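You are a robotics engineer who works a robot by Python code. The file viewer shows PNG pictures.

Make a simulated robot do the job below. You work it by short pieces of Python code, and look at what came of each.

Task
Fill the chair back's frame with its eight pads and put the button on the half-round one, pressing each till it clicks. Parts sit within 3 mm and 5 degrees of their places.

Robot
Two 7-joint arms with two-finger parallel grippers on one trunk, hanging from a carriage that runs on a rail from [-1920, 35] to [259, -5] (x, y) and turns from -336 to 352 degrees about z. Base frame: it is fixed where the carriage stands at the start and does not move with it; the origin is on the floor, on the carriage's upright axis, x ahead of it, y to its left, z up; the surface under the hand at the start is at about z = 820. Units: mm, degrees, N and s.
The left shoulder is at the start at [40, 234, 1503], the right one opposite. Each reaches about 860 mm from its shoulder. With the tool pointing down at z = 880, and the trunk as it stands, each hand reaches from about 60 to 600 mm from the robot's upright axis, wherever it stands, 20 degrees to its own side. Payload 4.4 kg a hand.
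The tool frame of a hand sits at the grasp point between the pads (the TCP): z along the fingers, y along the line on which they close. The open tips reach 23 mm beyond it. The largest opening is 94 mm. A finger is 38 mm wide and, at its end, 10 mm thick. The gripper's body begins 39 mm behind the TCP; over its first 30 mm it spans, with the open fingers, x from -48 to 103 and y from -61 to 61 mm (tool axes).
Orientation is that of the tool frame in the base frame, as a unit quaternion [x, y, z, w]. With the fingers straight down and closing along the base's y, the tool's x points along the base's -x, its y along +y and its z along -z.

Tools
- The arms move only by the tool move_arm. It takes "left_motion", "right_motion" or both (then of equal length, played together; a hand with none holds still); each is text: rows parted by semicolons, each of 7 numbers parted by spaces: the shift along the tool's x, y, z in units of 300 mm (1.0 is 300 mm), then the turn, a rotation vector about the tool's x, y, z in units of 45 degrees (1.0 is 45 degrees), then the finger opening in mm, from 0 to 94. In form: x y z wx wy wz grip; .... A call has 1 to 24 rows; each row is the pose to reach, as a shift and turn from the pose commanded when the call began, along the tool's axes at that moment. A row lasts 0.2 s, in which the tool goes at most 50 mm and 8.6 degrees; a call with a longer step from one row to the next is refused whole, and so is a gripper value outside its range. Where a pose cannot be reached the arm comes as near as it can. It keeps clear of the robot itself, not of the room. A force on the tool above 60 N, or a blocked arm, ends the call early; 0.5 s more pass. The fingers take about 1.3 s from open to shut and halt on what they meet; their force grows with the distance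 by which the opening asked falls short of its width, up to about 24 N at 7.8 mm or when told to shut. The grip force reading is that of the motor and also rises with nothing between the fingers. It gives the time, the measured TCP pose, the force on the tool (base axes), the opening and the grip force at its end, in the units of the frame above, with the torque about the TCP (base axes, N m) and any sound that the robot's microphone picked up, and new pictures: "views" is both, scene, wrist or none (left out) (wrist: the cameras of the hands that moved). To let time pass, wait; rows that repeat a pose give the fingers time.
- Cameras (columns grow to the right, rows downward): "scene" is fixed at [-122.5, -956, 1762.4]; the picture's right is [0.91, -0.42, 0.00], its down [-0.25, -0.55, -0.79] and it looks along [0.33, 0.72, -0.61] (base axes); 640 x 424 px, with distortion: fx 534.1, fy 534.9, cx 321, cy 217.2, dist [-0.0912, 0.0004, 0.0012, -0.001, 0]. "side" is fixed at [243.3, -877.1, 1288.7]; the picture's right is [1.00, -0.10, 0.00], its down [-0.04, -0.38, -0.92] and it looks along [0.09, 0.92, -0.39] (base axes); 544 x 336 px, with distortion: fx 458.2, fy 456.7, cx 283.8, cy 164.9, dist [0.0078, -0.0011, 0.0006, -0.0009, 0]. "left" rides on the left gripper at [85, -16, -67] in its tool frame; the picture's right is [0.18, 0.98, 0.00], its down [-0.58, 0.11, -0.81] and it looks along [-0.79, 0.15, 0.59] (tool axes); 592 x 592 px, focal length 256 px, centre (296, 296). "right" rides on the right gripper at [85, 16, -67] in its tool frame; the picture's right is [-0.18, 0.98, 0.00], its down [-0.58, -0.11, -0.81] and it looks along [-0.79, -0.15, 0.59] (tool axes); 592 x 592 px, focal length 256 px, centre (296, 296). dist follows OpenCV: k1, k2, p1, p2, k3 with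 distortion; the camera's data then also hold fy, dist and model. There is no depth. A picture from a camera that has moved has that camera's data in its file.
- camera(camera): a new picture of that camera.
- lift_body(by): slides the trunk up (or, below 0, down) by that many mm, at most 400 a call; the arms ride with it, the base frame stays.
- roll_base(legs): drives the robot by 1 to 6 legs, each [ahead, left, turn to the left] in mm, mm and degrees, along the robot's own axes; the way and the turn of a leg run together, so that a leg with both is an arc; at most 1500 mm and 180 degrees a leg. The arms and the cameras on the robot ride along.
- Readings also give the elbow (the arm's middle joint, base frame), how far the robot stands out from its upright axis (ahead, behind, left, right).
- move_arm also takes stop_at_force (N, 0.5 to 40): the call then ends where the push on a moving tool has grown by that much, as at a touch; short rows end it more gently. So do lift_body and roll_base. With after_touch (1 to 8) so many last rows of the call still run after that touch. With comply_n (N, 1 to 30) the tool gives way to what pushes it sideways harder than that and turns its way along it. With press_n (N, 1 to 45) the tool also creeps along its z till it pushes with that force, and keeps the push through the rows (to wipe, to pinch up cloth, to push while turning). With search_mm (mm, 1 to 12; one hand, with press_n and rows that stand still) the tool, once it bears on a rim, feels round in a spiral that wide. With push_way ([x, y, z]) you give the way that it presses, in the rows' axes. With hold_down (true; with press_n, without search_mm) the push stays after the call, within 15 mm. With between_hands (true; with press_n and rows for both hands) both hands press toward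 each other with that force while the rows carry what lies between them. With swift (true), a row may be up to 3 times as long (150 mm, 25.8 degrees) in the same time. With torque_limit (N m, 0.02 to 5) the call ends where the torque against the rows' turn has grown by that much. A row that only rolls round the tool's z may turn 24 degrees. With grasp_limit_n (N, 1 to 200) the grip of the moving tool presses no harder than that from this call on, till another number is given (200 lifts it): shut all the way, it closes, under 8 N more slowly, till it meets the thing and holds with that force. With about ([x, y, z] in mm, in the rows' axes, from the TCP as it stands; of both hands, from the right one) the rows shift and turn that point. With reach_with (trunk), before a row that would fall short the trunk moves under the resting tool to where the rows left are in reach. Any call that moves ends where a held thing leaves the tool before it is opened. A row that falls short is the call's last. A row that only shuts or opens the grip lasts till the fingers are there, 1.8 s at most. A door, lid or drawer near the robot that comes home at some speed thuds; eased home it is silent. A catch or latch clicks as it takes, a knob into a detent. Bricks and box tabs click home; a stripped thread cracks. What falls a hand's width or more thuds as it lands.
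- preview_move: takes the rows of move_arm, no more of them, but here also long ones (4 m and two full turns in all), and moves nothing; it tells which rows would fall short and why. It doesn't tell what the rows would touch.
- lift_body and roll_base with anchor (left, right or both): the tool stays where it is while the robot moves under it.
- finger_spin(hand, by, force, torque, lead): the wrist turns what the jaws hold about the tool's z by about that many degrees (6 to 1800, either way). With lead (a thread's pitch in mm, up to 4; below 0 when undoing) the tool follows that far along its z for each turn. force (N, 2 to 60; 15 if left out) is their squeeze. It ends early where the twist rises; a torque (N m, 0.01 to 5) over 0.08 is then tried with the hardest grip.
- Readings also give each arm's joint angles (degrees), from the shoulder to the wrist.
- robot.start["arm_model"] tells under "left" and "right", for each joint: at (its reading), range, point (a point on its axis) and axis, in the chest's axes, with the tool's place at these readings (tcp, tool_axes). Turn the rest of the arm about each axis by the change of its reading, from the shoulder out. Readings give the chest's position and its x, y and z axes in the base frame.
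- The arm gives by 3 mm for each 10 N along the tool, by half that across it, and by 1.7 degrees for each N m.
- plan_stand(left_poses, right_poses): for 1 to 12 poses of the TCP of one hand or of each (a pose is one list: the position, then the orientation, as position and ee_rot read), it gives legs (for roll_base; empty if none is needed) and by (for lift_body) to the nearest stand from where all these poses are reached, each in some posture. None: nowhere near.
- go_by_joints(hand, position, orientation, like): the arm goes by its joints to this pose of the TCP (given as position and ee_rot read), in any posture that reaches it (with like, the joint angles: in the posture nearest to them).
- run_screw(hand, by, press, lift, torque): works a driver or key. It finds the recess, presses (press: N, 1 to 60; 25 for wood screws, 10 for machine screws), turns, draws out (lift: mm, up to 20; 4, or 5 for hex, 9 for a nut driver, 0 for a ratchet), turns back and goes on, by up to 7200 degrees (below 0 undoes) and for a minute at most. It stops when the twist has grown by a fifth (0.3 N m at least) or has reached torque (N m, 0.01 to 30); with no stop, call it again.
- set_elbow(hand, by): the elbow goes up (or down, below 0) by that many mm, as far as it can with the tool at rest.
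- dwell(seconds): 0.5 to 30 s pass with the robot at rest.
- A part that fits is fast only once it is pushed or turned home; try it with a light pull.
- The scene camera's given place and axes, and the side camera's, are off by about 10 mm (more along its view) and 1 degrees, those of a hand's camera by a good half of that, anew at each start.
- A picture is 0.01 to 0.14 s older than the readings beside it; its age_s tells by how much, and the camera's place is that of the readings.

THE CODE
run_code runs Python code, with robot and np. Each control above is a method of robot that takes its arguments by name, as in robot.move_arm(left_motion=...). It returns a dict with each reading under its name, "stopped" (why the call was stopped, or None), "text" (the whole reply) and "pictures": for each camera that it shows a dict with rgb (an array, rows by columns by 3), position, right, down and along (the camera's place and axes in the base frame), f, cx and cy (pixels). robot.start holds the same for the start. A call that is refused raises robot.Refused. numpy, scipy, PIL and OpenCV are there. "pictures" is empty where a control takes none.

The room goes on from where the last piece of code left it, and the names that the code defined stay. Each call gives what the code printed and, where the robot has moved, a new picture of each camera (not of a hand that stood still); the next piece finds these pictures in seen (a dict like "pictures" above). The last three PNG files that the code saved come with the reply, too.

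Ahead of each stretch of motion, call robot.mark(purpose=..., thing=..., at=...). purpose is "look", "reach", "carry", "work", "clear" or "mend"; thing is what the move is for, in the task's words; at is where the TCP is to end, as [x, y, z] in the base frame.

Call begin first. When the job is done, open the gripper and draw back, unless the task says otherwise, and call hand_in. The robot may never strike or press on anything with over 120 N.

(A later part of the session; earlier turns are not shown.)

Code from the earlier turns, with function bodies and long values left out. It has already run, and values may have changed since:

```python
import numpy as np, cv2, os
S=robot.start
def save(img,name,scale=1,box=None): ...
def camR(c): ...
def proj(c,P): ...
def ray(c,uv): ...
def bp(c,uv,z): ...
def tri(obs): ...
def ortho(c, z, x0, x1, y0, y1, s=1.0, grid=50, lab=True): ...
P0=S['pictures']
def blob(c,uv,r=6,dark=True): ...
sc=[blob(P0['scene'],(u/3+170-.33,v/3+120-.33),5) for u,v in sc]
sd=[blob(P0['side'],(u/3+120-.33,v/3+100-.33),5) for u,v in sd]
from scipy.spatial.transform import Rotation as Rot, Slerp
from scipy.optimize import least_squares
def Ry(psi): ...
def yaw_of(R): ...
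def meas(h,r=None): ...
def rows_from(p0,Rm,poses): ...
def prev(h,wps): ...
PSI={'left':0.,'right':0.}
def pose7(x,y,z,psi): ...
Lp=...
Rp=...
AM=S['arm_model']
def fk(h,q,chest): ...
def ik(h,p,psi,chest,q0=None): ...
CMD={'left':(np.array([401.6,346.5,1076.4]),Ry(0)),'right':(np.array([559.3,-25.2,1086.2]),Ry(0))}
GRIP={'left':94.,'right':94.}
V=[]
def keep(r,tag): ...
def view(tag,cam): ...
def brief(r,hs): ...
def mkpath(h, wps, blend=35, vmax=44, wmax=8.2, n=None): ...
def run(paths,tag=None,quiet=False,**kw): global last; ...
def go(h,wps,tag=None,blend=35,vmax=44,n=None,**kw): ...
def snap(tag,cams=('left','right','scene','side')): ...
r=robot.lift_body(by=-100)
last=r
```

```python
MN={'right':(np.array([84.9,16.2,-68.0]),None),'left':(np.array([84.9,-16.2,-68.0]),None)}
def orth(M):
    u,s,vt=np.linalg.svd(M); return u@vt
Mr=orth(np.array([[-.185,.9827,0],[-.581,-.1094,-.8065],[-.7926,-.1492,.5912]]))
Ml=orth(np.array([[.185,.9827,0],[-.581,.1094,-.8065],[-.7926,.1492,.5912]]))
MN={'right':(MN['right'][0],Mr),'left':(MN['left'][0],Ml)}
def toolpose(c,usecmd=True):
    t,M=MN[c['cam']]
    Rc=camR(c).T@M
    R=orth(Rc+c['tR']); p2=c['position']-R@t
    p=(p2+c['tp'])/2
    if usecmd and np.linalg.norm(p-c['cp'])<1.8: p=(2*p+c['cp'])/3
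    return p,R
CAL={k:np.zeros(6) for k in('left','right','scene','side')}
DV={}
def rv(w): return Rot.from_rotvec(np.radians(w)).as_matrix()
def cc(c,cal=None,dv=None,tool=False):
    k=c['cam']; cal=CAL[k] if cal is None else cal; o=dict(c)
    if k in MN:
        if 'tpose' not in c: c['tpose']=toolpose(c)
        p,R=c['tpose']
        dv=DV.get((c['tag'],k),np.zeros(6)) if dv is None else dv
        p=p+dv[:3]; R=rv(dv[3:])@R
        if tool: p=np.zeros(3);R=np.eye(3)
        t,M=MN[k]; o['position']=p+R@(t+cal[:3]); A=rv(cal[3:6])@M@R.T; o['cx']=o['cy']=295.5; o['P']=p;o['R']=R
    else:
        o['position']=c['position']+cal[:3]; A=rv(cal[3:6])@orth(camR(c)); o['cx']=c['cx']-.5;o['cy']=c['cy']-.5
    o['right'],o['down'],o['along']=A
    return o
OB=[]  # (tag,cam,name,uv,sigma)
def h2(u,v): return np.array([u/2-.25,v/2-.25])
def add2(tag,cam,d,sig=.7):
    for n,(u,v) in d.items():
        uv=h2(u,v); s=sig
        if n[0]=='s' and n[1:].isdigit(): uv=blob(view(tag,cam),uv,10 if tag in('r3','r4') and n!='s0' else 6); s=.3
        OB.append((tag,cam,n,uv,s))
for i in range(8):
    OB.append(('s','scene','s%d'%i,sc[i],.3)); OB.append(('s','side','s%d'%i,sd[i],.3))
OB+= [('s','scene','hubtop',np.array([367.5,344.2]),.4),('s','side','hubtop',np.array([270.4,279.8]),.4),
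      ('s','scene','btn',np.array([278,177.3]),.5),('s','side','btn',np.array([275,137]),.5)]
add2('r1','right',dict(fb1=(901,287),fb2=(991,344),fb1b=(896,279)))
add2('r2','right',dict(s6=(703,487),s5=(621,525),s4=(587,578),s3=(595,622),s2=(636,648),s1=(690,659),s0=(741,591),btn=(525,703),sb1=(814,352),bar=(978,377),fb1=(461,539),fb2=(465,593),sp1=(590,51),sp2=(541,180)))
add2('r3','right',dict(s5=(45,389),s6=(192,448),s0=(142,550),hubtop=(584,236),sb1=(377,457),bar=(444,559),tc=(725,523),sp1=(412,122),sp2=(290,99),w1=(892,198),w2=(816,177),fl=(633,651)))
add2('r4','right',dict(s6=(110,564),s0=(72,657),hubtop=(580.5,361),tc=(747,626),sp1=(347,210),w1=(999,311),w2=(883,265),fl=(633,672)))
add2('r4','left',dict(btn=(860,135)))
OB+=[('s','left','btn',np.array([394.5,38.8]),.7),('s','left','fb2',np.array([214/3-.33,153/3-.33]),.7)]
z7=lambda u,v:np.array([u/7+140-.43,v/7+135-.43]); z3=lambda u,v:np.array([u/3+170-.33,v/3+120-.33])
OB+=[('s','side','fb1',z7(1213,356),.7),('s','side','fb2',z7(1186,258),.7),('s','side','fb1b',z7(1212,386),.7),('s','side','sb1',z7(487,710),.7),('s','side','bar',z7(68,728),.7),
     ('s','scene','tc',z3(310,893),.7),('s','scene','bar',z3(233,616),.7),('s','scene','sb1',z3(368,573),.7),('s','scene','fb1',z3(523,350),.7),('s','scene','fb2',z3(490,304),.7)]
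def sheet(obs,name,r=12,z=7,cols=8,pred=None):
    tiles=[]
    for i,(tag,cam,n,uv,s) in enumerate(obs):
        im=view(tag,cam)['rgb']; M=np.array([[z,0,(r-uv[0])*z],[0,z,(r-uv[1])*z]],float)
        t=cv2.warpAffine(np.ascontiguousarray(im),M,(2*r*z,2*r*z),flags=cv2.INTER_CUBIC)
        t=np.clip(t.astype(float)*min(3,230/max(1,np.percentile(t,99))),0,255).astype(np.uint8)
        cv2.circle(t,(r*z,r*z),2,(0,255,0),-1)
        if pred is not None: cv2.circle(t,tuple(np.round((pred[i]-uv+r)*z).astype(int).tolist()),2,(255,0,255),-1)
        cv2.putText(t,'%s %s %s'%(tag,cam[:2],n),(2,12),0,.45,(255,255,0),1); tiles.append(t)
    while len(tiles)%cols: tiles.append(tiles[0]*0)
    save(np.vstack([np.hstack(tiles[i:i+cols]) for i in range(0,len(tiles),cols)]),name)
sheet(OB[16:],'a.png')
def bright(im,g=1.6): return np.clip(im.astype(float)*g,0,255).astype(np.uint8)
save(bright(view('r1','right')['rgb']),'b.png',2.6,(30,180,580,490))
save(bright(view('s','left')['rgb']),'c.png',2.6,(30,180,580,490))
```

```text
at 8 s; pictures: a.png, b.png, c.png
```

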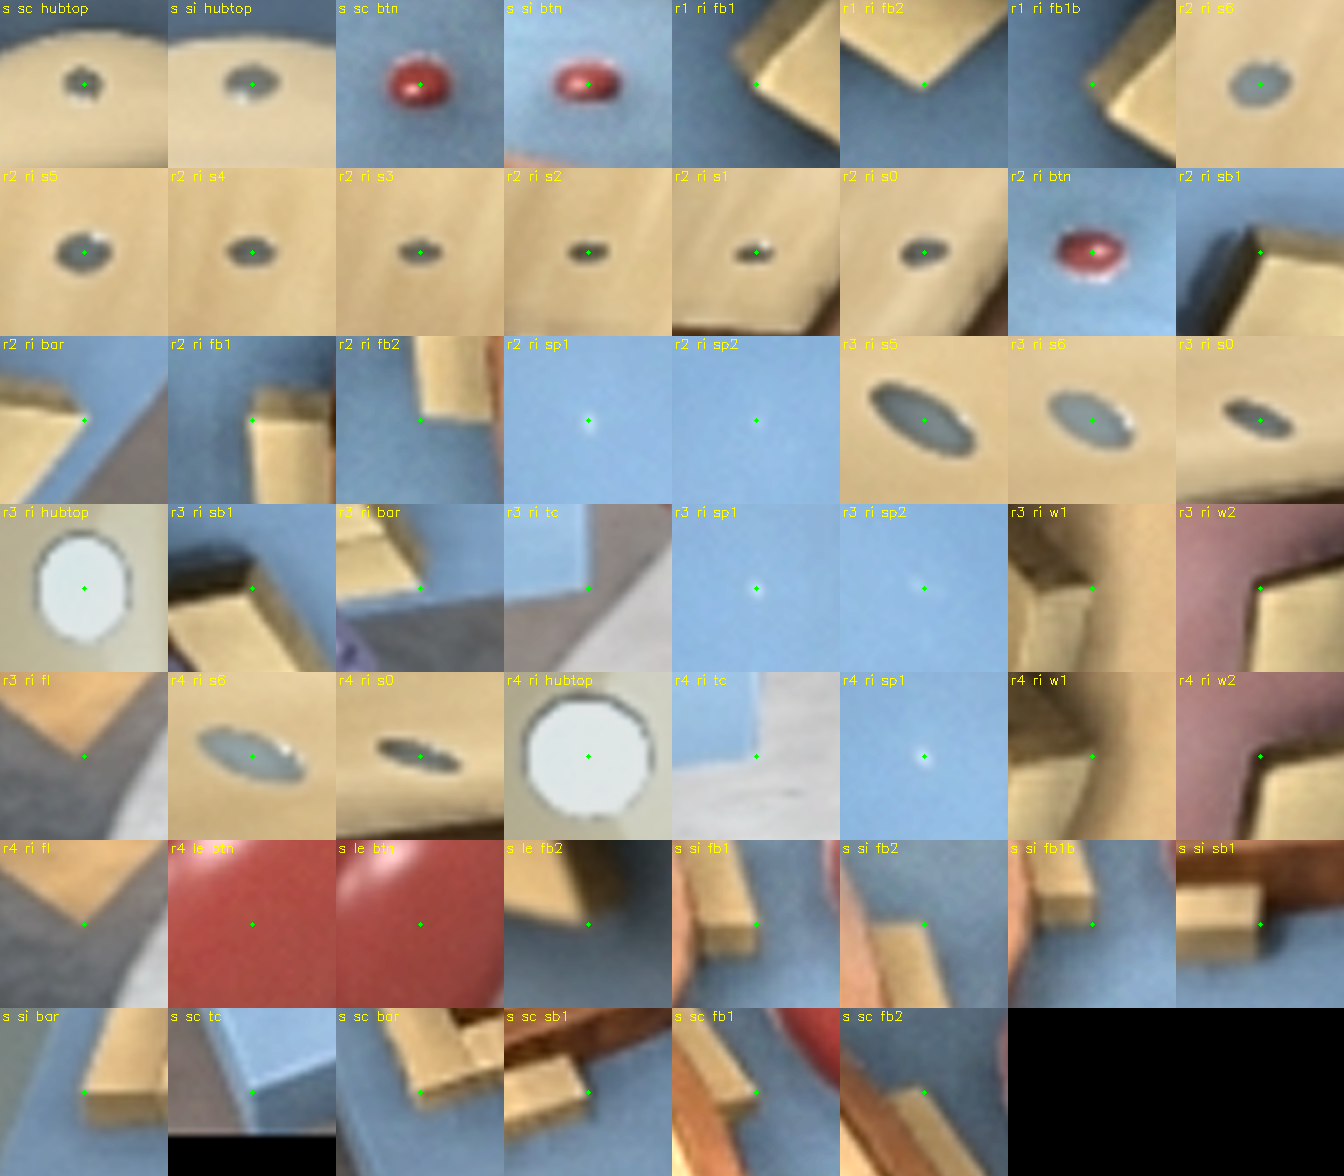

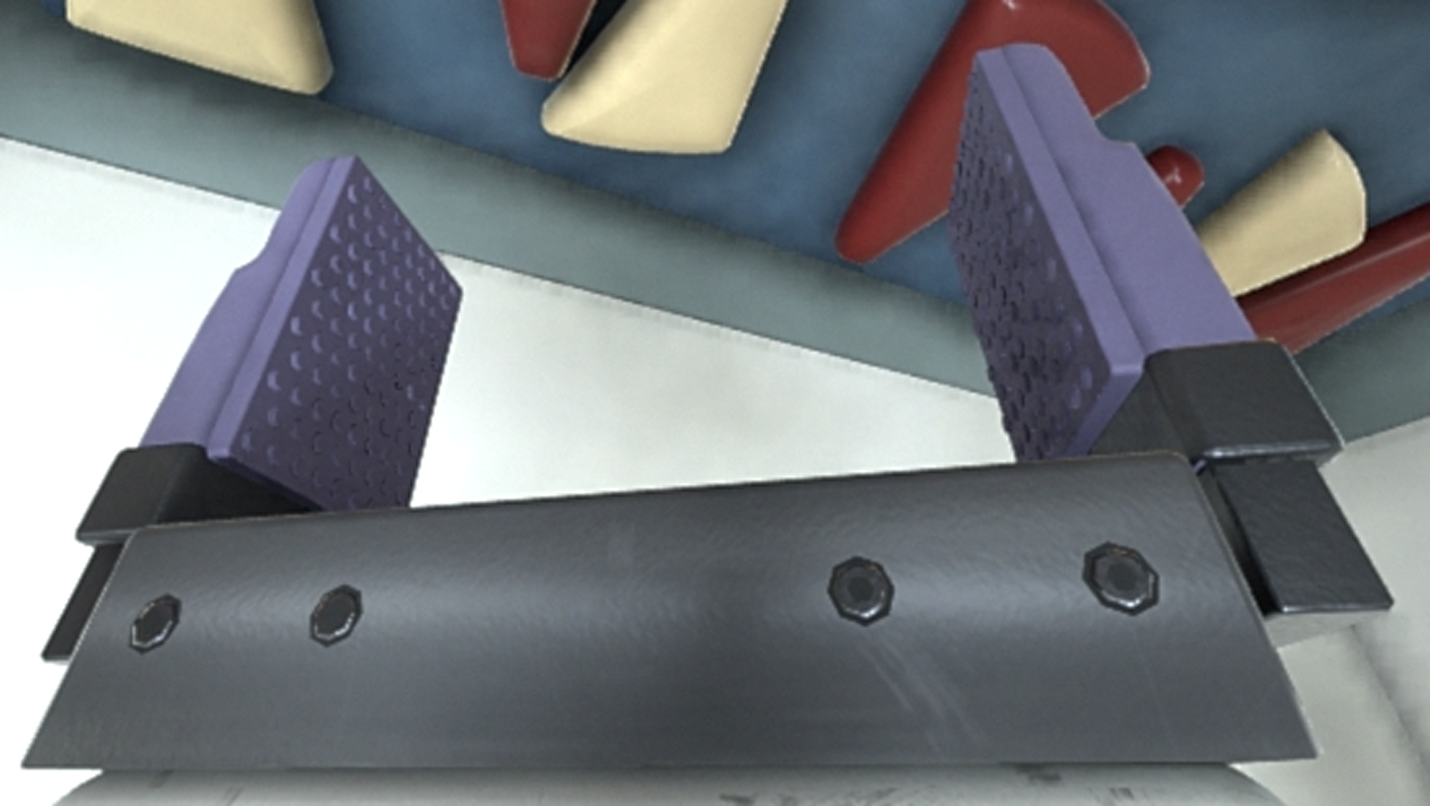

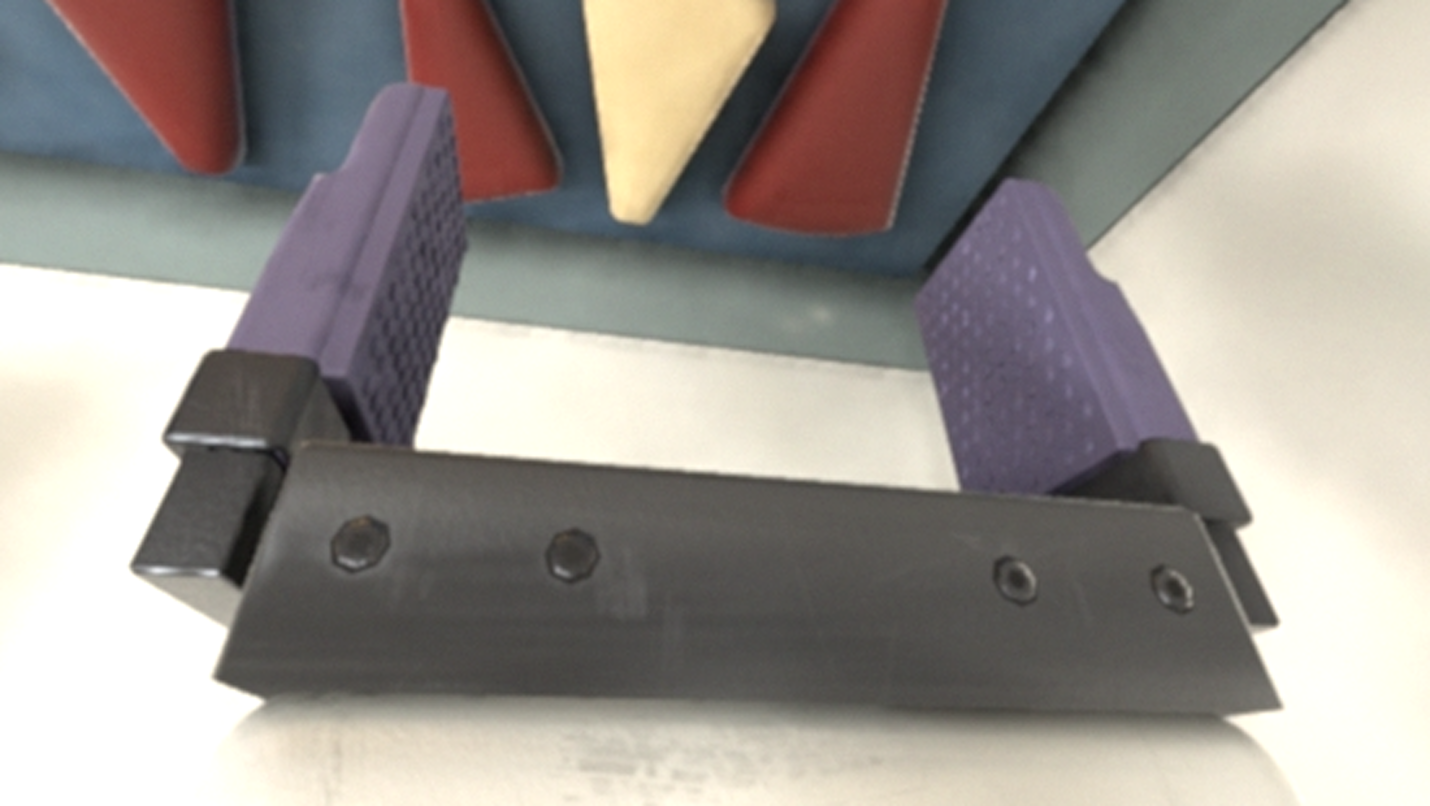

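```python
zg=lambda p:np.array([p[0]/2.6+30-.31,p[1]/2.6+180-.31])
GF={'right':dict(so=[(156,623),(1121,578)],si=[(336,615),(861,591)],pb=[(23,767),(1323,757)],tn=[(356,155),(976,53)],tf=[(463,293),(948,222)],pt=[(226,457),(1112,373)],sl=[(42,658),(1393,605)]),
    'left':dict(so=[(360,543),(1172,588)],si=[(572,555),(1015,580)],pb=[(214,678),(1283,708)],tn=[(447,90),(1005,179)],tf=[(467,243),(915,298)],pt=[(345,378),(1120,450)],sl=[(131,569),(1279,624)])}
GP=dict(so=[25,40,-48],si=[25,22,-48],pb=[25,50,-56],tn=[19,47.5,23],tf=[-19,47.5,23],pt=[19,47.5,-23],sl=[18,61,-45])
GP={k:np.array(v,float) for k,v in GP.items()}
for i,o in enumerate(OB):
    if o[:3]==('r3','right','sb1'): OB[i]=(*o[:3],o[3]+[-.4,1.0],o[4])
PT={}
def ba(OB,gs=1.0,verbose=True):
    names=sorted({o[2] for o in OB})
    for n in names:
        if n not in PT: PT[n]=tri([(cc(view(o[0],o[1])),o[3]) for o in OB if o[2]==n])[0]
    vs=sorted({(o[0],o[1]) for o in OB}); hv=[v for v in vs if v[1] in MN]; cams=list(CAL); gn=list(GP)
    x0=np.concatenate([CAL[k] for k in cams]+[DV.get(v,np.zeros(6)) for v in hv]+[PT[n] for n in names]+[GP[n] for n in gn])
    def un(x):
        i=0;cal={};dv={};pt={};gp={}
        for k in cams: cal[k]=x[i:i+6];i+=6
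        for k in hv: dv[k]=x[i:i+6];i+=6
        for k in names: pt[k]=x[i:i+3];i+=3
        for k in gn: gp[k]=x[i:i+3];i+=3
        return cal,dv,pt,gp
    VV={v:view(*v) for v in vs}
    def f(x,rep=False):
        cal,dv,pt,gp=un(x); res=[]
        for v in vs:
            c=cc(VV[v],cal[v[1]],dv.get(v)); oo=[o for o in OB if o[:2]==v]
            e=proj(c,np.array([pt[o[2]] for o in oo]))-np.array([o[3] for o in oo])
            if rep: print(v,'rms %.2f'%np.sqrt((e**2).mean()),[(o[2],ee.round(1).tolist()) for o,ee in zip(oo,e) if abs(ee).max()>.8])
            res.append((e/np.array([o[4] for o in oo])[:,None]).ravel())
        for h in GF:
            c=cc(view('s',h),cal[h],tool=True)
            P=np.array([[gp[n]*[1,-1,1],gp[n]] for n in gn]); e=proj(c,P)-np.array([[zg(p) for p in GF[h][n]] for n in gn])
            if rep: print(h,e.round(1).reshape(-1,4).tolist())
            res.append(e.ravel()/.7)
        res.append((gp['tn']-[19,47.5,23])/gs);res.append((gp['tf']-[-19,47.5,23])/gs);res.append((gp['tf']-gp['tn']*[-1,1,1])/.3);res.append((gp['pt']-gp['tn'])[:2]/.4)
        for k in cams: res.append(cal[k]/([6,6,6,.7,.7,.7] if k in MN else [12,12,12,1,1,1]))
        for k in hv: res.append(dv[k]/[.35,.35,.35,.08,.08,.08])
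        zs=np.array([pt['s%d'%i][2] for i in range(8)]); res.append((zs-zs.mean())/.05)
        for grp in(['fb1','fb2','sb1','bar'],['sp1','sp2','tc','fb1b']):
            zs=np.array([pt[n][2] for n in grp]); res.append((zs-zs.mean())/.3)
        return np.concatenate(res)
    s=least_squares(f,x0,loss='soft_l1',f_scale=2)
    cal,dv,pt,gp=un(s.x); CAL.update(cal);DV.update(dv);PT.update(pt);GP.update(gp)
    sd_=un(np.sqrt(np.diag(np.linalg.pinv(s.jac.T@s.jac))))
    if verbose:
        f(s.x,True)
        for k in cams: print(k,cal[k].round(2),sd_[0][k].round(2))
        for k in hv: print(k,dv[k].round(2))
        for k in names: print(k,pt[k].round(1),sd_[2][k].round(1))
        for k in gn: print(k,gp[k].round(1))
np.set_printoptions(suppress=True,linewidth=160)
ba(OB,gs=1.5)
```

```text
('r1', 'right') rms 0.22 []
('r2', 'right') rms 0.27 []
('r3', 'right') rms 0.20 []
('r4', 'left') rms 0.39 []
('r4', 'right') rms 0.15 []
('s', 'left') rms 0.26 []
('s', 'scene') rms 0.26 [('fb2', [-0.5, -0.9])]
('s', 'side') rms 0.15 []
right [[-0.1, 0.3, 0.1, -0.2], [-0.1, 0.2, 0.0, -0.1], [-0.2, 0.1, -0.4, -0.5], [0.3, 0.2, -0.2, -0.3], [-0.5, -2.0, -0.4, 1.2], [0.3, -0.3, 0.7, 0.7], [0.1, 0.2, 0.1, 0.1]]
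left [[0.1, -0.2, -0.2, 0.1], [0.0, -0.0, -0.1, -0.1], [-0.4, 0.7, -0.0, -0.1], [0.5, 0.2, 0.9, -0.3], [-0.4, 0.1, -0.1, 0.3], [0.2, -0.0, -0.2, -0.5], [0.1, -0.3, -0.0, -0.1]]
left [ 3.38 -6.7   1.38 -0.64 -0.21  0.19] [0.78 0.36 1.22 0.2  0.15 0.09]
right [-4.52  3.39  7.28  0.25  0.39 -0.46] [0.71 0.23 1.17 0.13 0.1  0.07]
scene [ 8.56 16.09 -8.88 -0.12  0.52  0.51] [5.73 3.29 7.3  0.24 0.23 0.24]
side [-2.83 -4.17  1.4   0.41  0.06 -0.1 ] [2.64 2.91 3.86 0.16 0.15 0.2 ]
('r1', 'right') [ 0.06 -0.07 -0.05 -0.03 -0.01 -0.02]
('r2', 'right') [-0.42  0.05 -0.03 -0.02  0.1   0.05]
('r3', 'right') [-0.1   0.03  0.02  0.03  0.02  0.04]
('r4', 'left') [ 0.26  0.06  0.05  0.01 -0.03 -0.02]
('r4', 'right') [ 0.35 -0.05  0.06  0.01 -0.02 -0.04]
('s', 'left') [-0.17 -0.01 -0.05 -0.    0.04  0.02]
bar [  63.6 -134.8  832.1] [1.2 1.2 1.6]
btn [340.5 417.5 824.5] [0.9 1.1 2.4]
fb1 [400.   58.6 832.2] [0.8 1.1 1.6]
fb1b [400.3  61.5 819. ] [1.  1.5 1.9]
fb2 [401.7 136.9 832.2] [0.9 0.8 1.6]
fl [-1580.4   -58.6     8.7] [200.3  29.1 108.9]
hubtop [ 275.6 -310.2  855. ] [0.7 0.5 1.7]
s0 [131.1 104.9 831.1] [0.9 1.8 1.7]
s1 [142.9 248.1 831.1] [1.1 2.4 1.7]
s2 [213.4 230.1 831.1] [1.  2.2 1.7]
s3 [267.2 179.  831.1] [0.9 1.9 1.7]
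s4 [284.5 101.8 831.1] [0.7 1.6 1.7]
s5 [264.3  25.8 831.1] [0.6 1.3 1.7]
s6 [208.3 -23.7 831.1] [0.7 1.2 1.7]
s7 [137.9 -38.9 831.1] [1.  1.6 1.7]
sb1 [ 172.7 -138.   832.2] [0.9 1.  1.6]
sp1 [ 321.5 -245.7  819.1] [0.5 0.6 1.9]
sp2 [ 340.  -199.5  819. ] [0.5 0.8 1.9]
tc [  38.5 -370.2  819. ] [1.9 1.  1.9]
w1 [ 255.2 -441.6  844.5] [1.8 1.8 3.4]
w2 [ 254.5 -422.2  797.9] [2.4 2.  5.4]
so [ 26.2  39.6 -49. ]
si [ 26.3  21.7 -49.1]
pb [ 25.7  47.2 -59.4]
tn [18.3 48.3 22.7]
tf [-18.3  48.2  22.7]
pt [ 18.5  48.2 -29.4]
sl [ 18.5  60.  -50.1]
at 8 s; pictures: none, as the robot has not moved
```

```python
a=ortho(cc(view('s','scene')),843,60,420,-150,360,1.3); b=ortho(cc(view('r2','right')),843,60,420,-150,360,1.3)
c=ortho(cc(view('r1','right')),843,60,420,-150,360,1.3); d=ortho(cc(view('r3','right')),843,60,420,-150,360,1.3)
save(np.vstack([np.hstack([a,b]),np.hstack([c,d])]),'a.png')
a=ortho(cc(view('s','left')),835,380,700,-400,600,1.35); b=ortho(cc(view('r1','right')),835,380,700,-400,600,1.35); c=ortho(cc(view('s','right')),835,480,700,-400,600,1.35)
save(bright(np.vstack([a,b,c]),1.4),'b.png')
save(bright(view('r4','scene')['rgb']),'c.png',5,(170,90,430,250))
```

```text
at 8 s; pictures: a.png, b.png, c.png
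```

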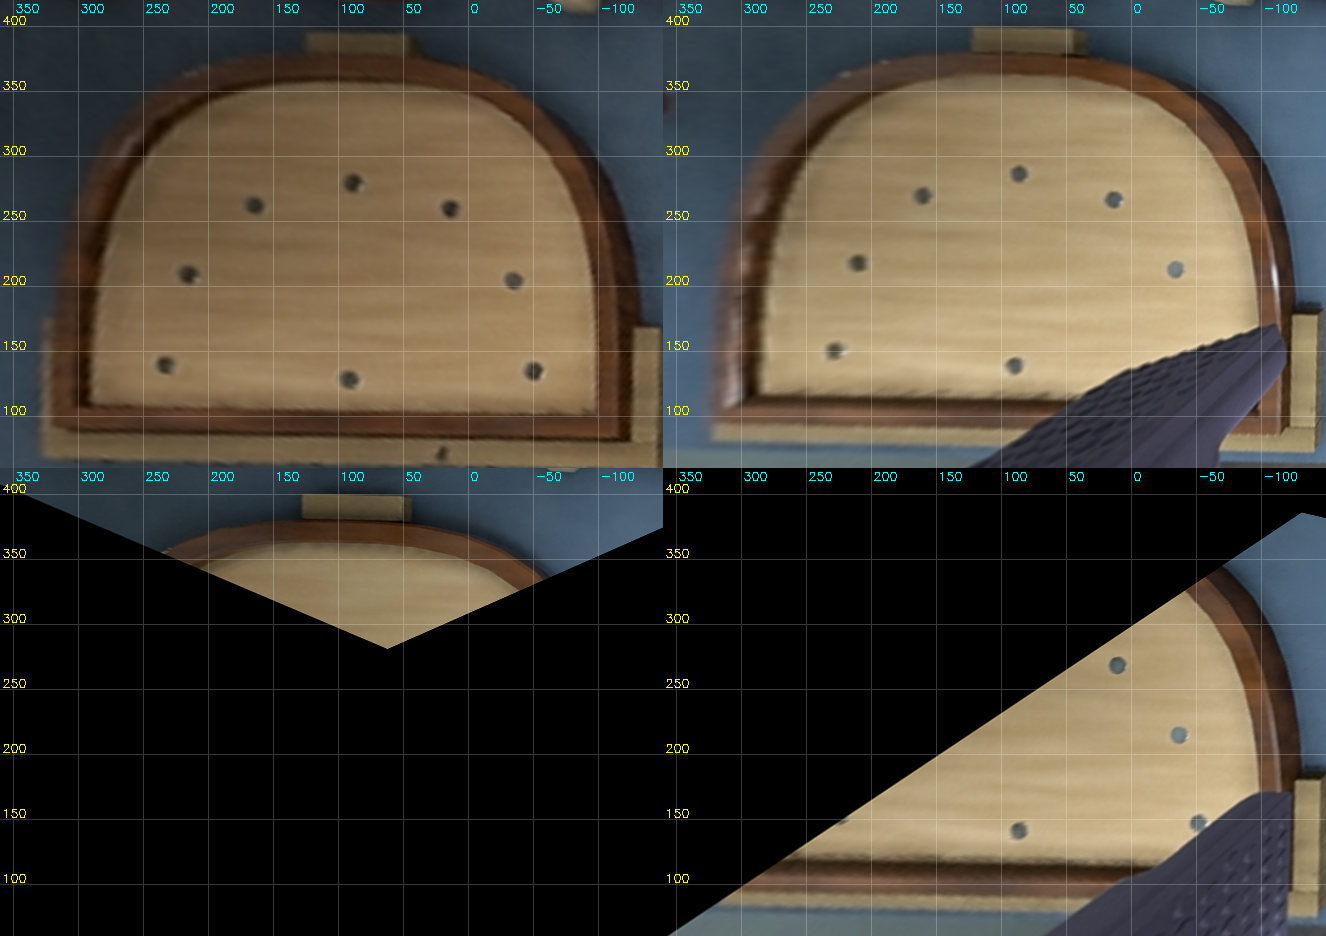

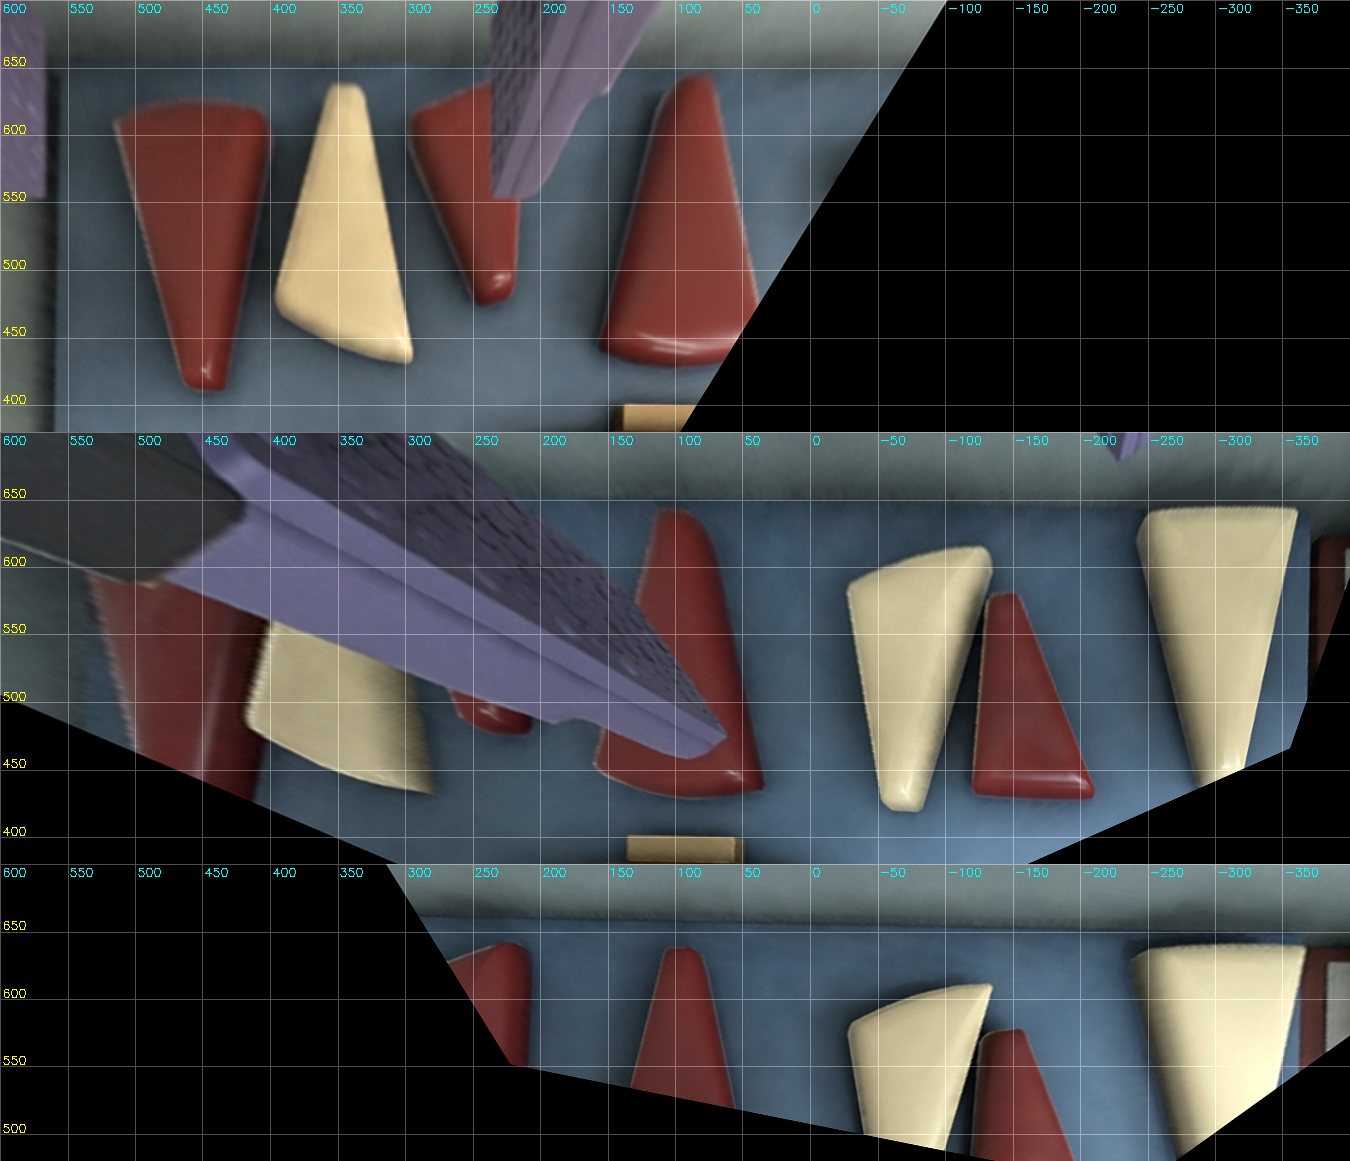

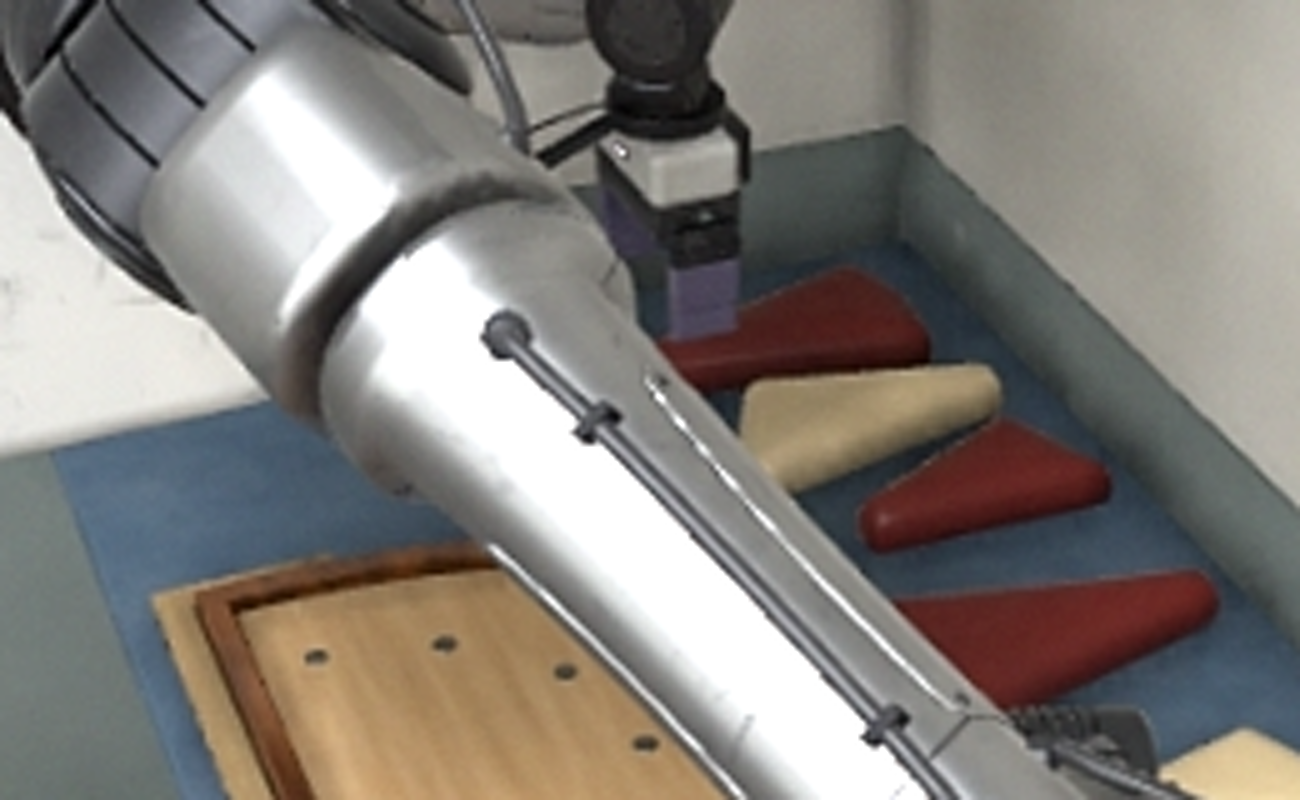

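```python
from scipy.ndimage import map_coordinates, gaussian_filter1d
from scipy.spatial import ConvexHull
print('room corner',tri([(cc(view('s','scene')),(350.4,114.6)),(cc(view('s','side')),(371,96))]))
print('dado pts',bp(cc(view('r4','left')),[h2(1180,547),h2(975,670),h2(2,687)],900),bp(cc(view('s','scene')),[(350.4,114.6),(0,184)],900))
def R2(a): a=np.radians(a); return np.array([[np.cos(a),-np.sin(a)],[np.sin(a),np.cos(a)]])
SH=dict(a=200.,b=255.,n=3.,R=60.,g=1.,zt=819.3,zb=831.3,zr=843.,w=18.,fx=105.6,fy=105.2,fa=-1.1)
PZ=np.array([0,4,10,18,24,29,33,35.5]); PD=np.array([3,1,0,0,1,3.5,8,14.])
def rse(t,s): return ((np.abs(np.cos(t))/s['b'])**s['n']+(np.abs(np.sin(t))/s['a'])**s['n'])**(-1/s['n'])
SA={i:90-180/7*(i-.5) for i in range(1,8)}; SA[0]=0.
def planes(k,s):
    # outline of slot k in its own axes (origin: fan centre, x: bisector)
    if k==0:
        t=np.radians(np.linspace(-90,90,15)); P=s['R']*np.c_[np.cos(t),np.sin(t)]
    else:
        t=np.radians(np.linspace(-90/7,90/7,7)); r=rse(t+np.radians(SA[k]),s)
        P=np.vstack([r[:,None]*np.c_[np.cos(t),np.sin(t)],s['R']*np.c_[np.cos(t[[-1,0]]),np.sin(t[[-1,0]])]])
    return P
def clip(P,n,d):
    f=P@n-d; out=[]
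    for i in range(len(P)):
        j=(i+1)%len(P)
        if f[i]<=0: out.append(P[i])
        if f[i]*f[j]<0: out.append(P[i]+(P[j]-P[i])*f[i]/(f[i]-f[j]))
    return np.array(out)
def inset(P,d):
    e=np.roll(P,-1,0)-P; n=np.c_[e[:,1],-e[:,0]]; n/=np.linalg.norm(n,axis=1)[:,None]; m=np.roll(n,1,0)
    Q=P-d*(n+m)/(1+(n*m).sum(1))[:,None]
    if (((np.roll(Q,-1,0)-Q)*e).sum(1)>0).all(): return Q
    Q=P.copy()
    for ni,pi in zip(n,P): Q=clip(Q,ni,ni@pi-d)
    return Q
def centroid(P):
    Q=np.roll(P,-1,0); c=P[:,0]*Q[:,1]-Q[:,0]*P[:,1]; return ((P+Q)*c[:,None]).sum(0)/(3*c.sum())
def padpts(k,s=None,pd=None):
    s=s or SH; pd=PD if pd is None else pd; P=planes(k,s)
    L=[inset(P,s['g']+d) for d in pd]
    return np.vstack([np.c_[Q,np.full(len(Q),z)] for Q,z in zip(L,PZ)])
def place(pts,pose,z): return np.c_[pts[:,:2]@R2(pose[2]).T+pose[:2],pts[:,2]+z]
def slotpose(k,s=None): s=s or SH; return np.array([s['fx'],s['fy'],s['fa']+SA[k]])
for k in range(8): print(k,place(np.r_[centroid(inset(planes(k,SH),1)),0][None],slotpose(k),0).round(1),PT['s%d'%k].round(1))
PAD={'A':[5,[353,447,2.5]],'B':[6,[683,345,180]],'C':[1,[416,223,10]],'D':[5,[688,97,180]],'E':[2,[360,-64,-3.5]],'F':[7,[628,-137,189]],'G':[4,[373,-303,0.5]],'H':[0,[280,-336,99]]}
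for n in PAD: PAD[n][1]=np.array(PAD[n][1],float)
def hull(c,P):
    uv=proj(c,P); uv=uv[uv[:,0]>-9e3]
    if len(uv)<len(P)*.5: return None
    return uv[ConvexHull(uv).vertices]
def overlay(c,polys,scale=2,box=None,g=1.3,closed=True):
    box=box or (0,0,c['rgb'].shape[1],c['rgb'].shape[0])
    im=cv2.resize(bright(c['rgb'],g)[box[1]:box[3],box[0]:box[2]],None,fx=scale,fy=scale,interpolation=cv2.INTER_CUBIC)
    for H in polys:
        if H is None: continue
        q=np.clip((H-box[:2]+.5)*scale-.5,-2e4,2e4)
        cv2.polylines(im,[np.round(q*8).astype(np.int32)],closed,(0,255,0),1,cv2.LINE_AA,3)
    return im
for nm,v in (('a.png',('s','left')),('b.png',('r1','right')),('c.png',('r4','right'))):
    c=cc(view(*v)); save(overlay(c,[hull(c,place(padpts(k),p,SH['zt'])) for n,(k,p) in PAD.items() if (n=='H')==(v[0]=='r4')],2,(0,0,592,330)),nm)
```

```text
room corner (array([679.72361475, 588.5412833 , 897.99959959]), [array([-0.2,  0.1]), array([ 0.2, -0.1])])
dado pts [[423.50015245 594.19822023 900.        ]
 [532.79104899 593.77862385 900.        ]
 [668.26378555  18.8816987  900.        ]] [[ 678.88159719  585.7152005   900.        ]
 [-465.85720278  615.53713715  900.        ]]
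0 [[131.1 104.7   0. ]] [131.1 104.9 831.1]
1 [[142.  245.8   0. ]] [142.9 248.1 831.1]
2 [[213.8 230.8   0. ]] [213.4 230.1 831.1]
3 [[269.8 180.3   0. ]] [267.2 179.  831.1]
4 [[282.7 101.8   0. ]] [284.5 101.8 831.1]
5 [[266.8  23.9   0. ]] [264.3  25.8 831.1]
6 [[208.9 -24.4   0. ]] [208.3 -23.7 831.1]
7 [[136.6 -36.7   0. ]] [137.9 -38.9 831.1]
at 8 s; pictures: a.png, b.png, c.png
```

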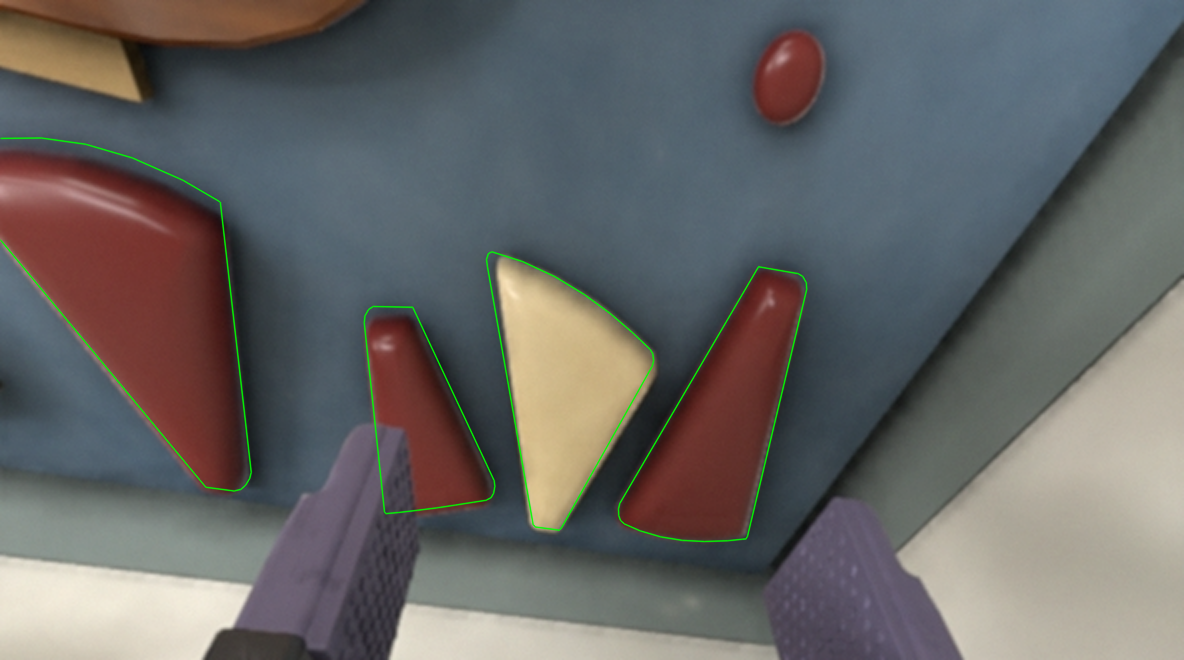

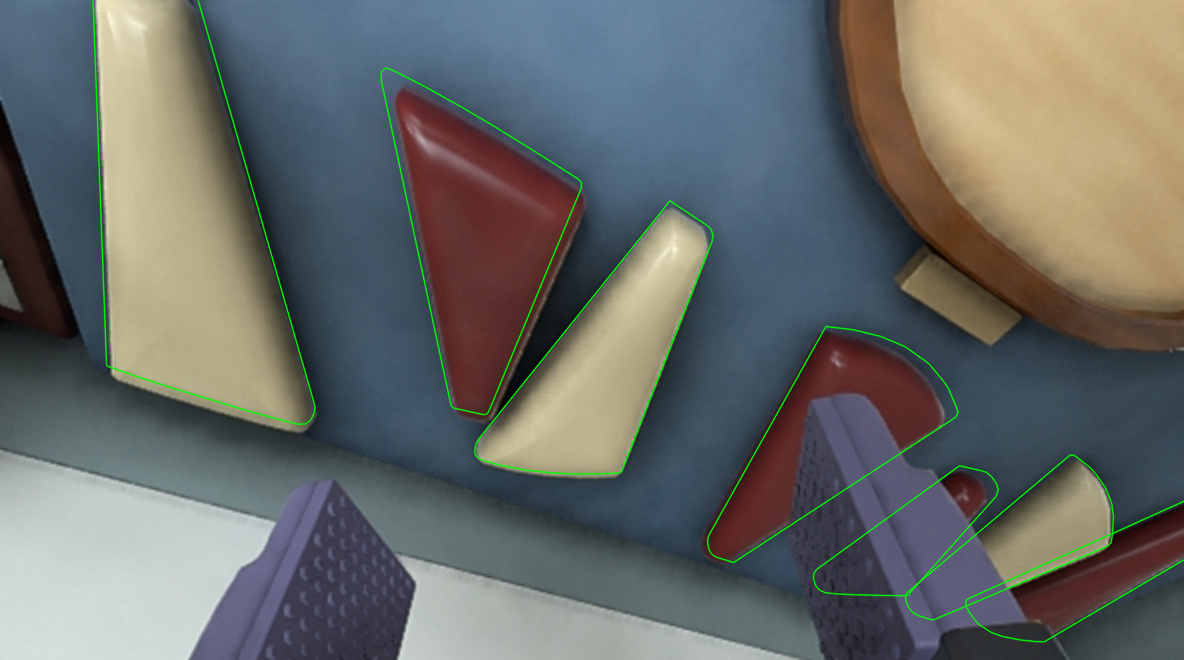

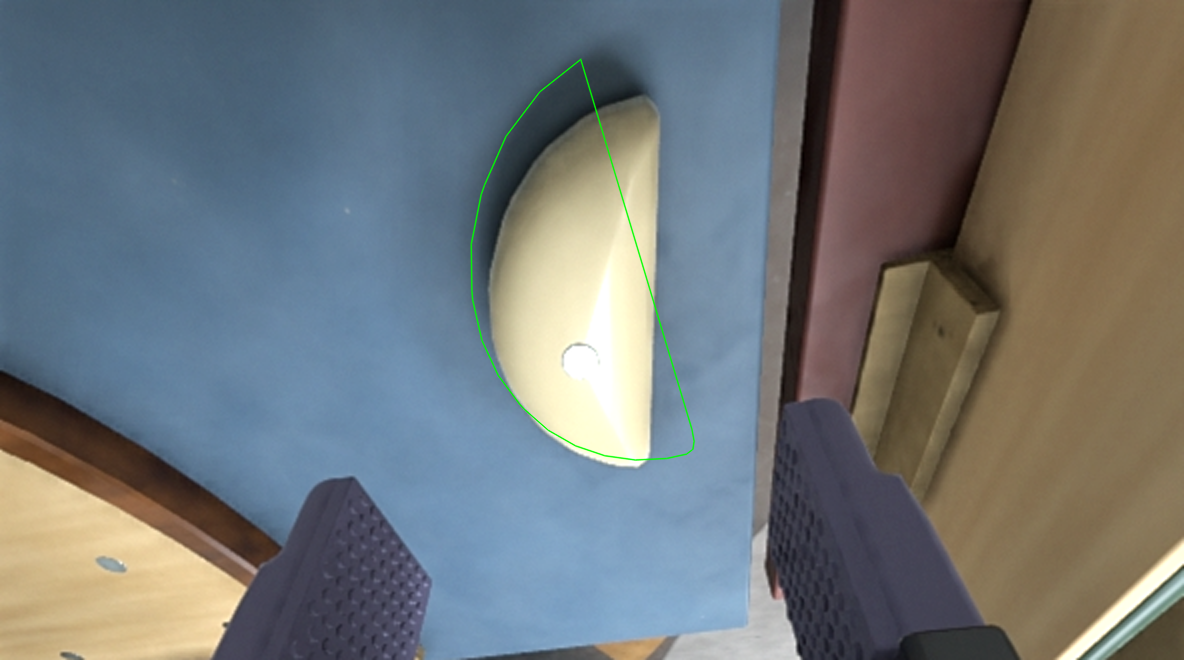

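```python
SH['rc']=3.
def rounded(P,d,rc):
    Q=inset(P,d+rc)
    e=np.roll(Q,-1,0)-Q; an=np.arctan2(-e[:,0],e[:,1]); a0=np.roll(an,1); da=(an-a0)%(2*np.pi); da[da>6]=0
    t=a0[:,None]+da[:,None]*np.linspace(0,1,4)
    return (Q[:,None,:]+rc*np.stack([np.cos(t),np.sin(t)],-1)).reshape(-1,2)
def padpts(k,s=None,pd=None):
    s=s or SH; pd=PD if pd is None else pd; P=planes(k,s)
    L=[rounded(P,s['g']+d,max(.3,s['rc']-max(0,d-6)*.4)) for d in pd]
    return np.vstack([np.c_[Q,np.full(len(Q),z)] for Q,z in zip(L,PZ)])
def gripmask(v):
    H,W=v['rgb'].shape[:2]; m=np.zeros((H,W),np.uint8)
    if v['cam'] in MN:
        c=cc(v,tool=True); g=v['gw']/2
        for sg in(-1,1):
            P=[[x,sg*y,z] for x in(-20,20) for y,z in((g,24),(g+11,24),(g+16,3),(g+17,-45),(g,-45))]
            cv2.fillConvexPoly(m,np.round(hull(c,np.array(P,float))).astype(np.int32),1)
        q=[(0,385),(592,350),(592,592),(0,592)] if v['cam']=='right' else [(0,338),(592,384),(592,592),(0,592)]
        cv2.fillConvexPoly(m,np.array(q,np.int32),1)
        m=cv2.dilate(m,np.ones((7,7),np.uint8))
    m[:4]=1;m[-4:]=1;m[:,:4]=1;m[:,-4:]=1
    return m
def resample(H,step,closed=True):
    Q=np.vstack([H,H[:1]]) if closed else H; e=np.diff(Q,axis=0); l=np.linalg.norm(e,axis=1)+1e-9; s=np.r_[0,np.cumsum(l)]
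    u=np.arange(step/2,min(s[-1],2e4),step); i=np.clip(np.searchsorted(s,u)-1,0,len(e)-1)
    p=Q[i]+e[i]*((u-s[i])/l[i])[:,None]; n=np.c_[e[i,1],-e[i,0]]/l[i][:,None]
    return p,n
def samp(im,xy): return np.stack([map_coordinates(im[...,k],[xy[...,1],xy[...,0]],order=1,mode='nearest') for k in range(3)],-1)
def edges(v,p,n,rng,wv,mask=None,thr=2.):
    H,W=v['rgb'].shape[:2]; ok=(p[:,0]>3)&(p[:,0]<W-4)&(p[:,1]>3)&(p[:,1]<H-4); idx=np.where(ok)[0];p=p[ok];n=n[ok]
    if not len(p): return p,idx
    if 'fl' not in v: v['fl']=v['rgb'].astype(np.float32)
    t=np.arange(-rng-2,rng+2.01,.25); tg=np.c_[-n[:,1],n[:,0]]
    pr=sum(samp(v['fl'],p[:,None]+t[None,:,None]*n[:,None]+o*tg[:,None]) for o in(-1,0,1))/3
    g3=-gaussian_filter1d(pr,3,axis=1,order=1)*4
    g=g3@np.array(wv,float) if wv is not None else np.linalg.norm(g3,axis=2)
    g[:,:8]=0;g[:,-8:]=0; j=g.argmax(1); a=np.arange(len(p)); j=np.clip(j,1,len(t)-2)
    den=g[a,j-1]-2*g[a,j]+g[a,j+1]; off=np.where(den<0,.5*(g[a,j-1]-g[a,j+1])/np.minimum(den,-1e-9),0)
    q=p+n*(t[j]+.25*off)[:,None]; ok=(g[a,j]>thr)&(j>8)&(j<len(t)-9)
    if mask is not None:
        for z in (p,q): ok&=mask[np.clip(z[:,1].round().astype(int),0,H-1),np.clip(z[:,0].round().astype(int),0,W-1)]==0
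    return q[ok],idx[ok]
def sdist(H,q):
    e=np.roll(H,-1,0)-H; n=np.c_[e[:,1],-e[:,0]]; n/=np.linalg.norm(n,axis=1)[:,None]+1e-12
    return (q@n.T-(n*H).sum(1)).max(1)
RED=set('ACDF')
def padedges(v,n,rng,step=4):
    c=cc(v); k,p=PAD[n]; H=hull(c,place(padpts(k),p,SH['zt'])); m=gripmask(v)
    for o,(ko,po) in PAD.items():
        if o!=n:
            Ho=hull(c,place(padpts(ko),po,SH['zt']))
            if Ho is not None and np.abs(Ho).max()<5e3:
                cv2.fillConvexPoly(m,np.round(Ho).astype(np.int32),1); cv2.polylines(m,[np.round(Ho).astype(np.int32)],True,1,5)
    return edges(v,*resample(H,step),rng,[1,-.5,-.5] if n in RED else [1,0,-.8],m)[0]
USE={('s','left'):'ABCD',('r4','left'):'ABCD',('s','right'):'CDEF',('r1','right'):'DEFG',('r2','right'):'EF',('r3','right'):'H',('r4','right'):'H',('s','scene'):'DEFH',('r4','scene'):'C',('s','side'):'CDEF'}
def fitall(keys,rng,prof,use=USE,pads=None):
    pads=pads or list(PAD)
    E={(v,n):padedges(view(*v),n,rng if v[1] in MN else min(rng,3)) for v in use for n in use[v] if n in pads}; C={v:cc(view(*v)) for v in use}
    pi=[0,1,2,4,5,6,7] if prof else []
    x0=np.r_[[SH[k] for k in keys],PD[pi],np.concatenate([PAD[n][1] for n in pads])]
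    def un(x):
        s=dict(SH); s.update(zip(keys,x)); pd=PD.copy(); pd[pi]=x[len(keys):len(keys)+len(pi)]
        return s,pd,dict(zip(pads,x[len(keys)+len(pi):].reshape(-1,3)))
    cache={}
    def f(x,rep=False):
        s,pd,ps=un(x); key=x[:len(keys)+len(pi)].tobytes()
        if key not in cache: cache[key]={n:padpts(PAD[n][0],s,pd) for n in pads}
        W={n:place(cache[key][n],ps[n],s['zt']) for n in pads}
        res=[sdist(hull(C[v],W[n]),q) for (v,n),q in E.items()]
        if rep: return dict(zip(E,res))
        if prof:
            sl=np.diff(pd)/np.diff(PZ); res.append(np.minimum(np.diff(sl),0)*30); res.append((pd-PD)*.2)
        return np.concatenate(res)
    s_=least_squares(f,x0,loss='cauchy',f_scale=max(.5,rng/5),max_nfev=25,diff_step=None)
    s,pd,ps=un(s_.x); rep=f(s_.x,True); SH.update(s); PD[:]=pd
    for n in pads: PAD[n][1]=ps[n]
    return rep
PAD['H'][1]=np.array([272,-335,82.])
import time; t0=time.time()
fitall(['g'],9,False)
fitall(['g','a','b','n','R'],5,False)
rep=fitall(['g','a','b','n','R','rc'],3,True)
print(time.time()-t0,{k:round(float(v),2) for k,v in SH.items()},PD.round(1))
for n in PAD: print(n,PAD[n][0],PAD[n][1].round(1),[(v,len(r_),round(float(np.median(r_)),2),round(float(r_.std()),2)) for (v,m),r_ in rep.items() if m==n])
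for nm,v in (('a.png',('s','left')),('b.png',('r1','right')),('c.png',('r4','right'))):
    c=cc(view(*v)); save(overlay(c,[hull(c,place(padpts(k),p,SH['zt'])) for n,(k,p) in PAD.items() if (n=='H')==(v[0]=='r4')],3,(0,0,480,300)),nm)
```

```text
9.770339727401733 {'a': 197.01, 'b': 250.96, 'n': 2.94, 'R': 55.78, 'g': 0.54, 'zt': 819.3, 'zb': 831.3, 'zr': 843.0, 'w': 18.0, 'fx': 105.6, 'fy': 105.2, 'fa': -1.1, 'rc': 3.72} [ 2.8  1.3 -0.9  0.   0.7  4.2 10.8 15. ]
A 5 [358.8 446.5   2.4] [(('s', 'left'), 91, -0.14, 0.52), (('r4', 'left'), 78, 0.09, 0.56)]
B 6 [680.2 342.2 178.3] [(('s', 'left'), 86, 0.57, 0.41), (('r4', 'left'), 94, 0.34, 0.37)]
C 1 [426.8 222.8  10.2] [(('s', 'left'), 49, -0.15, 0.67), (('r4', 'left'), 27, -0.86, 0.91), (('s', 'right'), 50, 0.02, 0.26), (('r4', 'scene'), 26, -0.41, 0.15), (('s', 'side'), 12, -0.71, 0.18)]
D 5 [689.7  92.5 179.1] [(('s', 'left'), 106, -0.35, 0.85), (('r4', 'left'), 68, -0.03, 1.17), (('s', 'right'), 79, -0.25, 0.47), (('r1', 'right'), 64, -0.21, 0.45), (('s', 'scene'), 43, -0.36, 0.16), (('s', 'side'), 43, -0.72, 0.24)]
E 2 [367.4 -64.5  -3.1] [(('s', 'right'), 90, 0.34, 0.64), (('r1', 'right'), 93, 0.36, 0.68), (('r2', 'right'), 89, -0.02, 0.69), (('s', 'scene'), 30, -0.16, 0.25), (('s', 'side'), 37, 0.04, 0.32)]
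F 7 [ 630.  -133.9  188.5] [(('s', 'right'), 81, -0.24, 0.37), (('r1', 'right'), 101, -0.22, 0.32), (('r2', 'right'), 87, -0.01, 0.78), (('s', 'scene'), 22, -0.11, 0.23), (('s', 'side'), 27, -0.44, 0.24)]
G 4 [ 383.2 -304.1    1. ] [(('r1', 'right'), 126, 0.24, 0.46)]
H 0 [ 272.  -334.7   80.5] [(('r3', 'right'), 92, -0.08, 0.24), (('r4', 'right'), 114, -0.06, 0.48), (('s', 'scene'), 33, -0.04, 0.34)]
at 8 s; pictures: a.png, b.png, c.png
```

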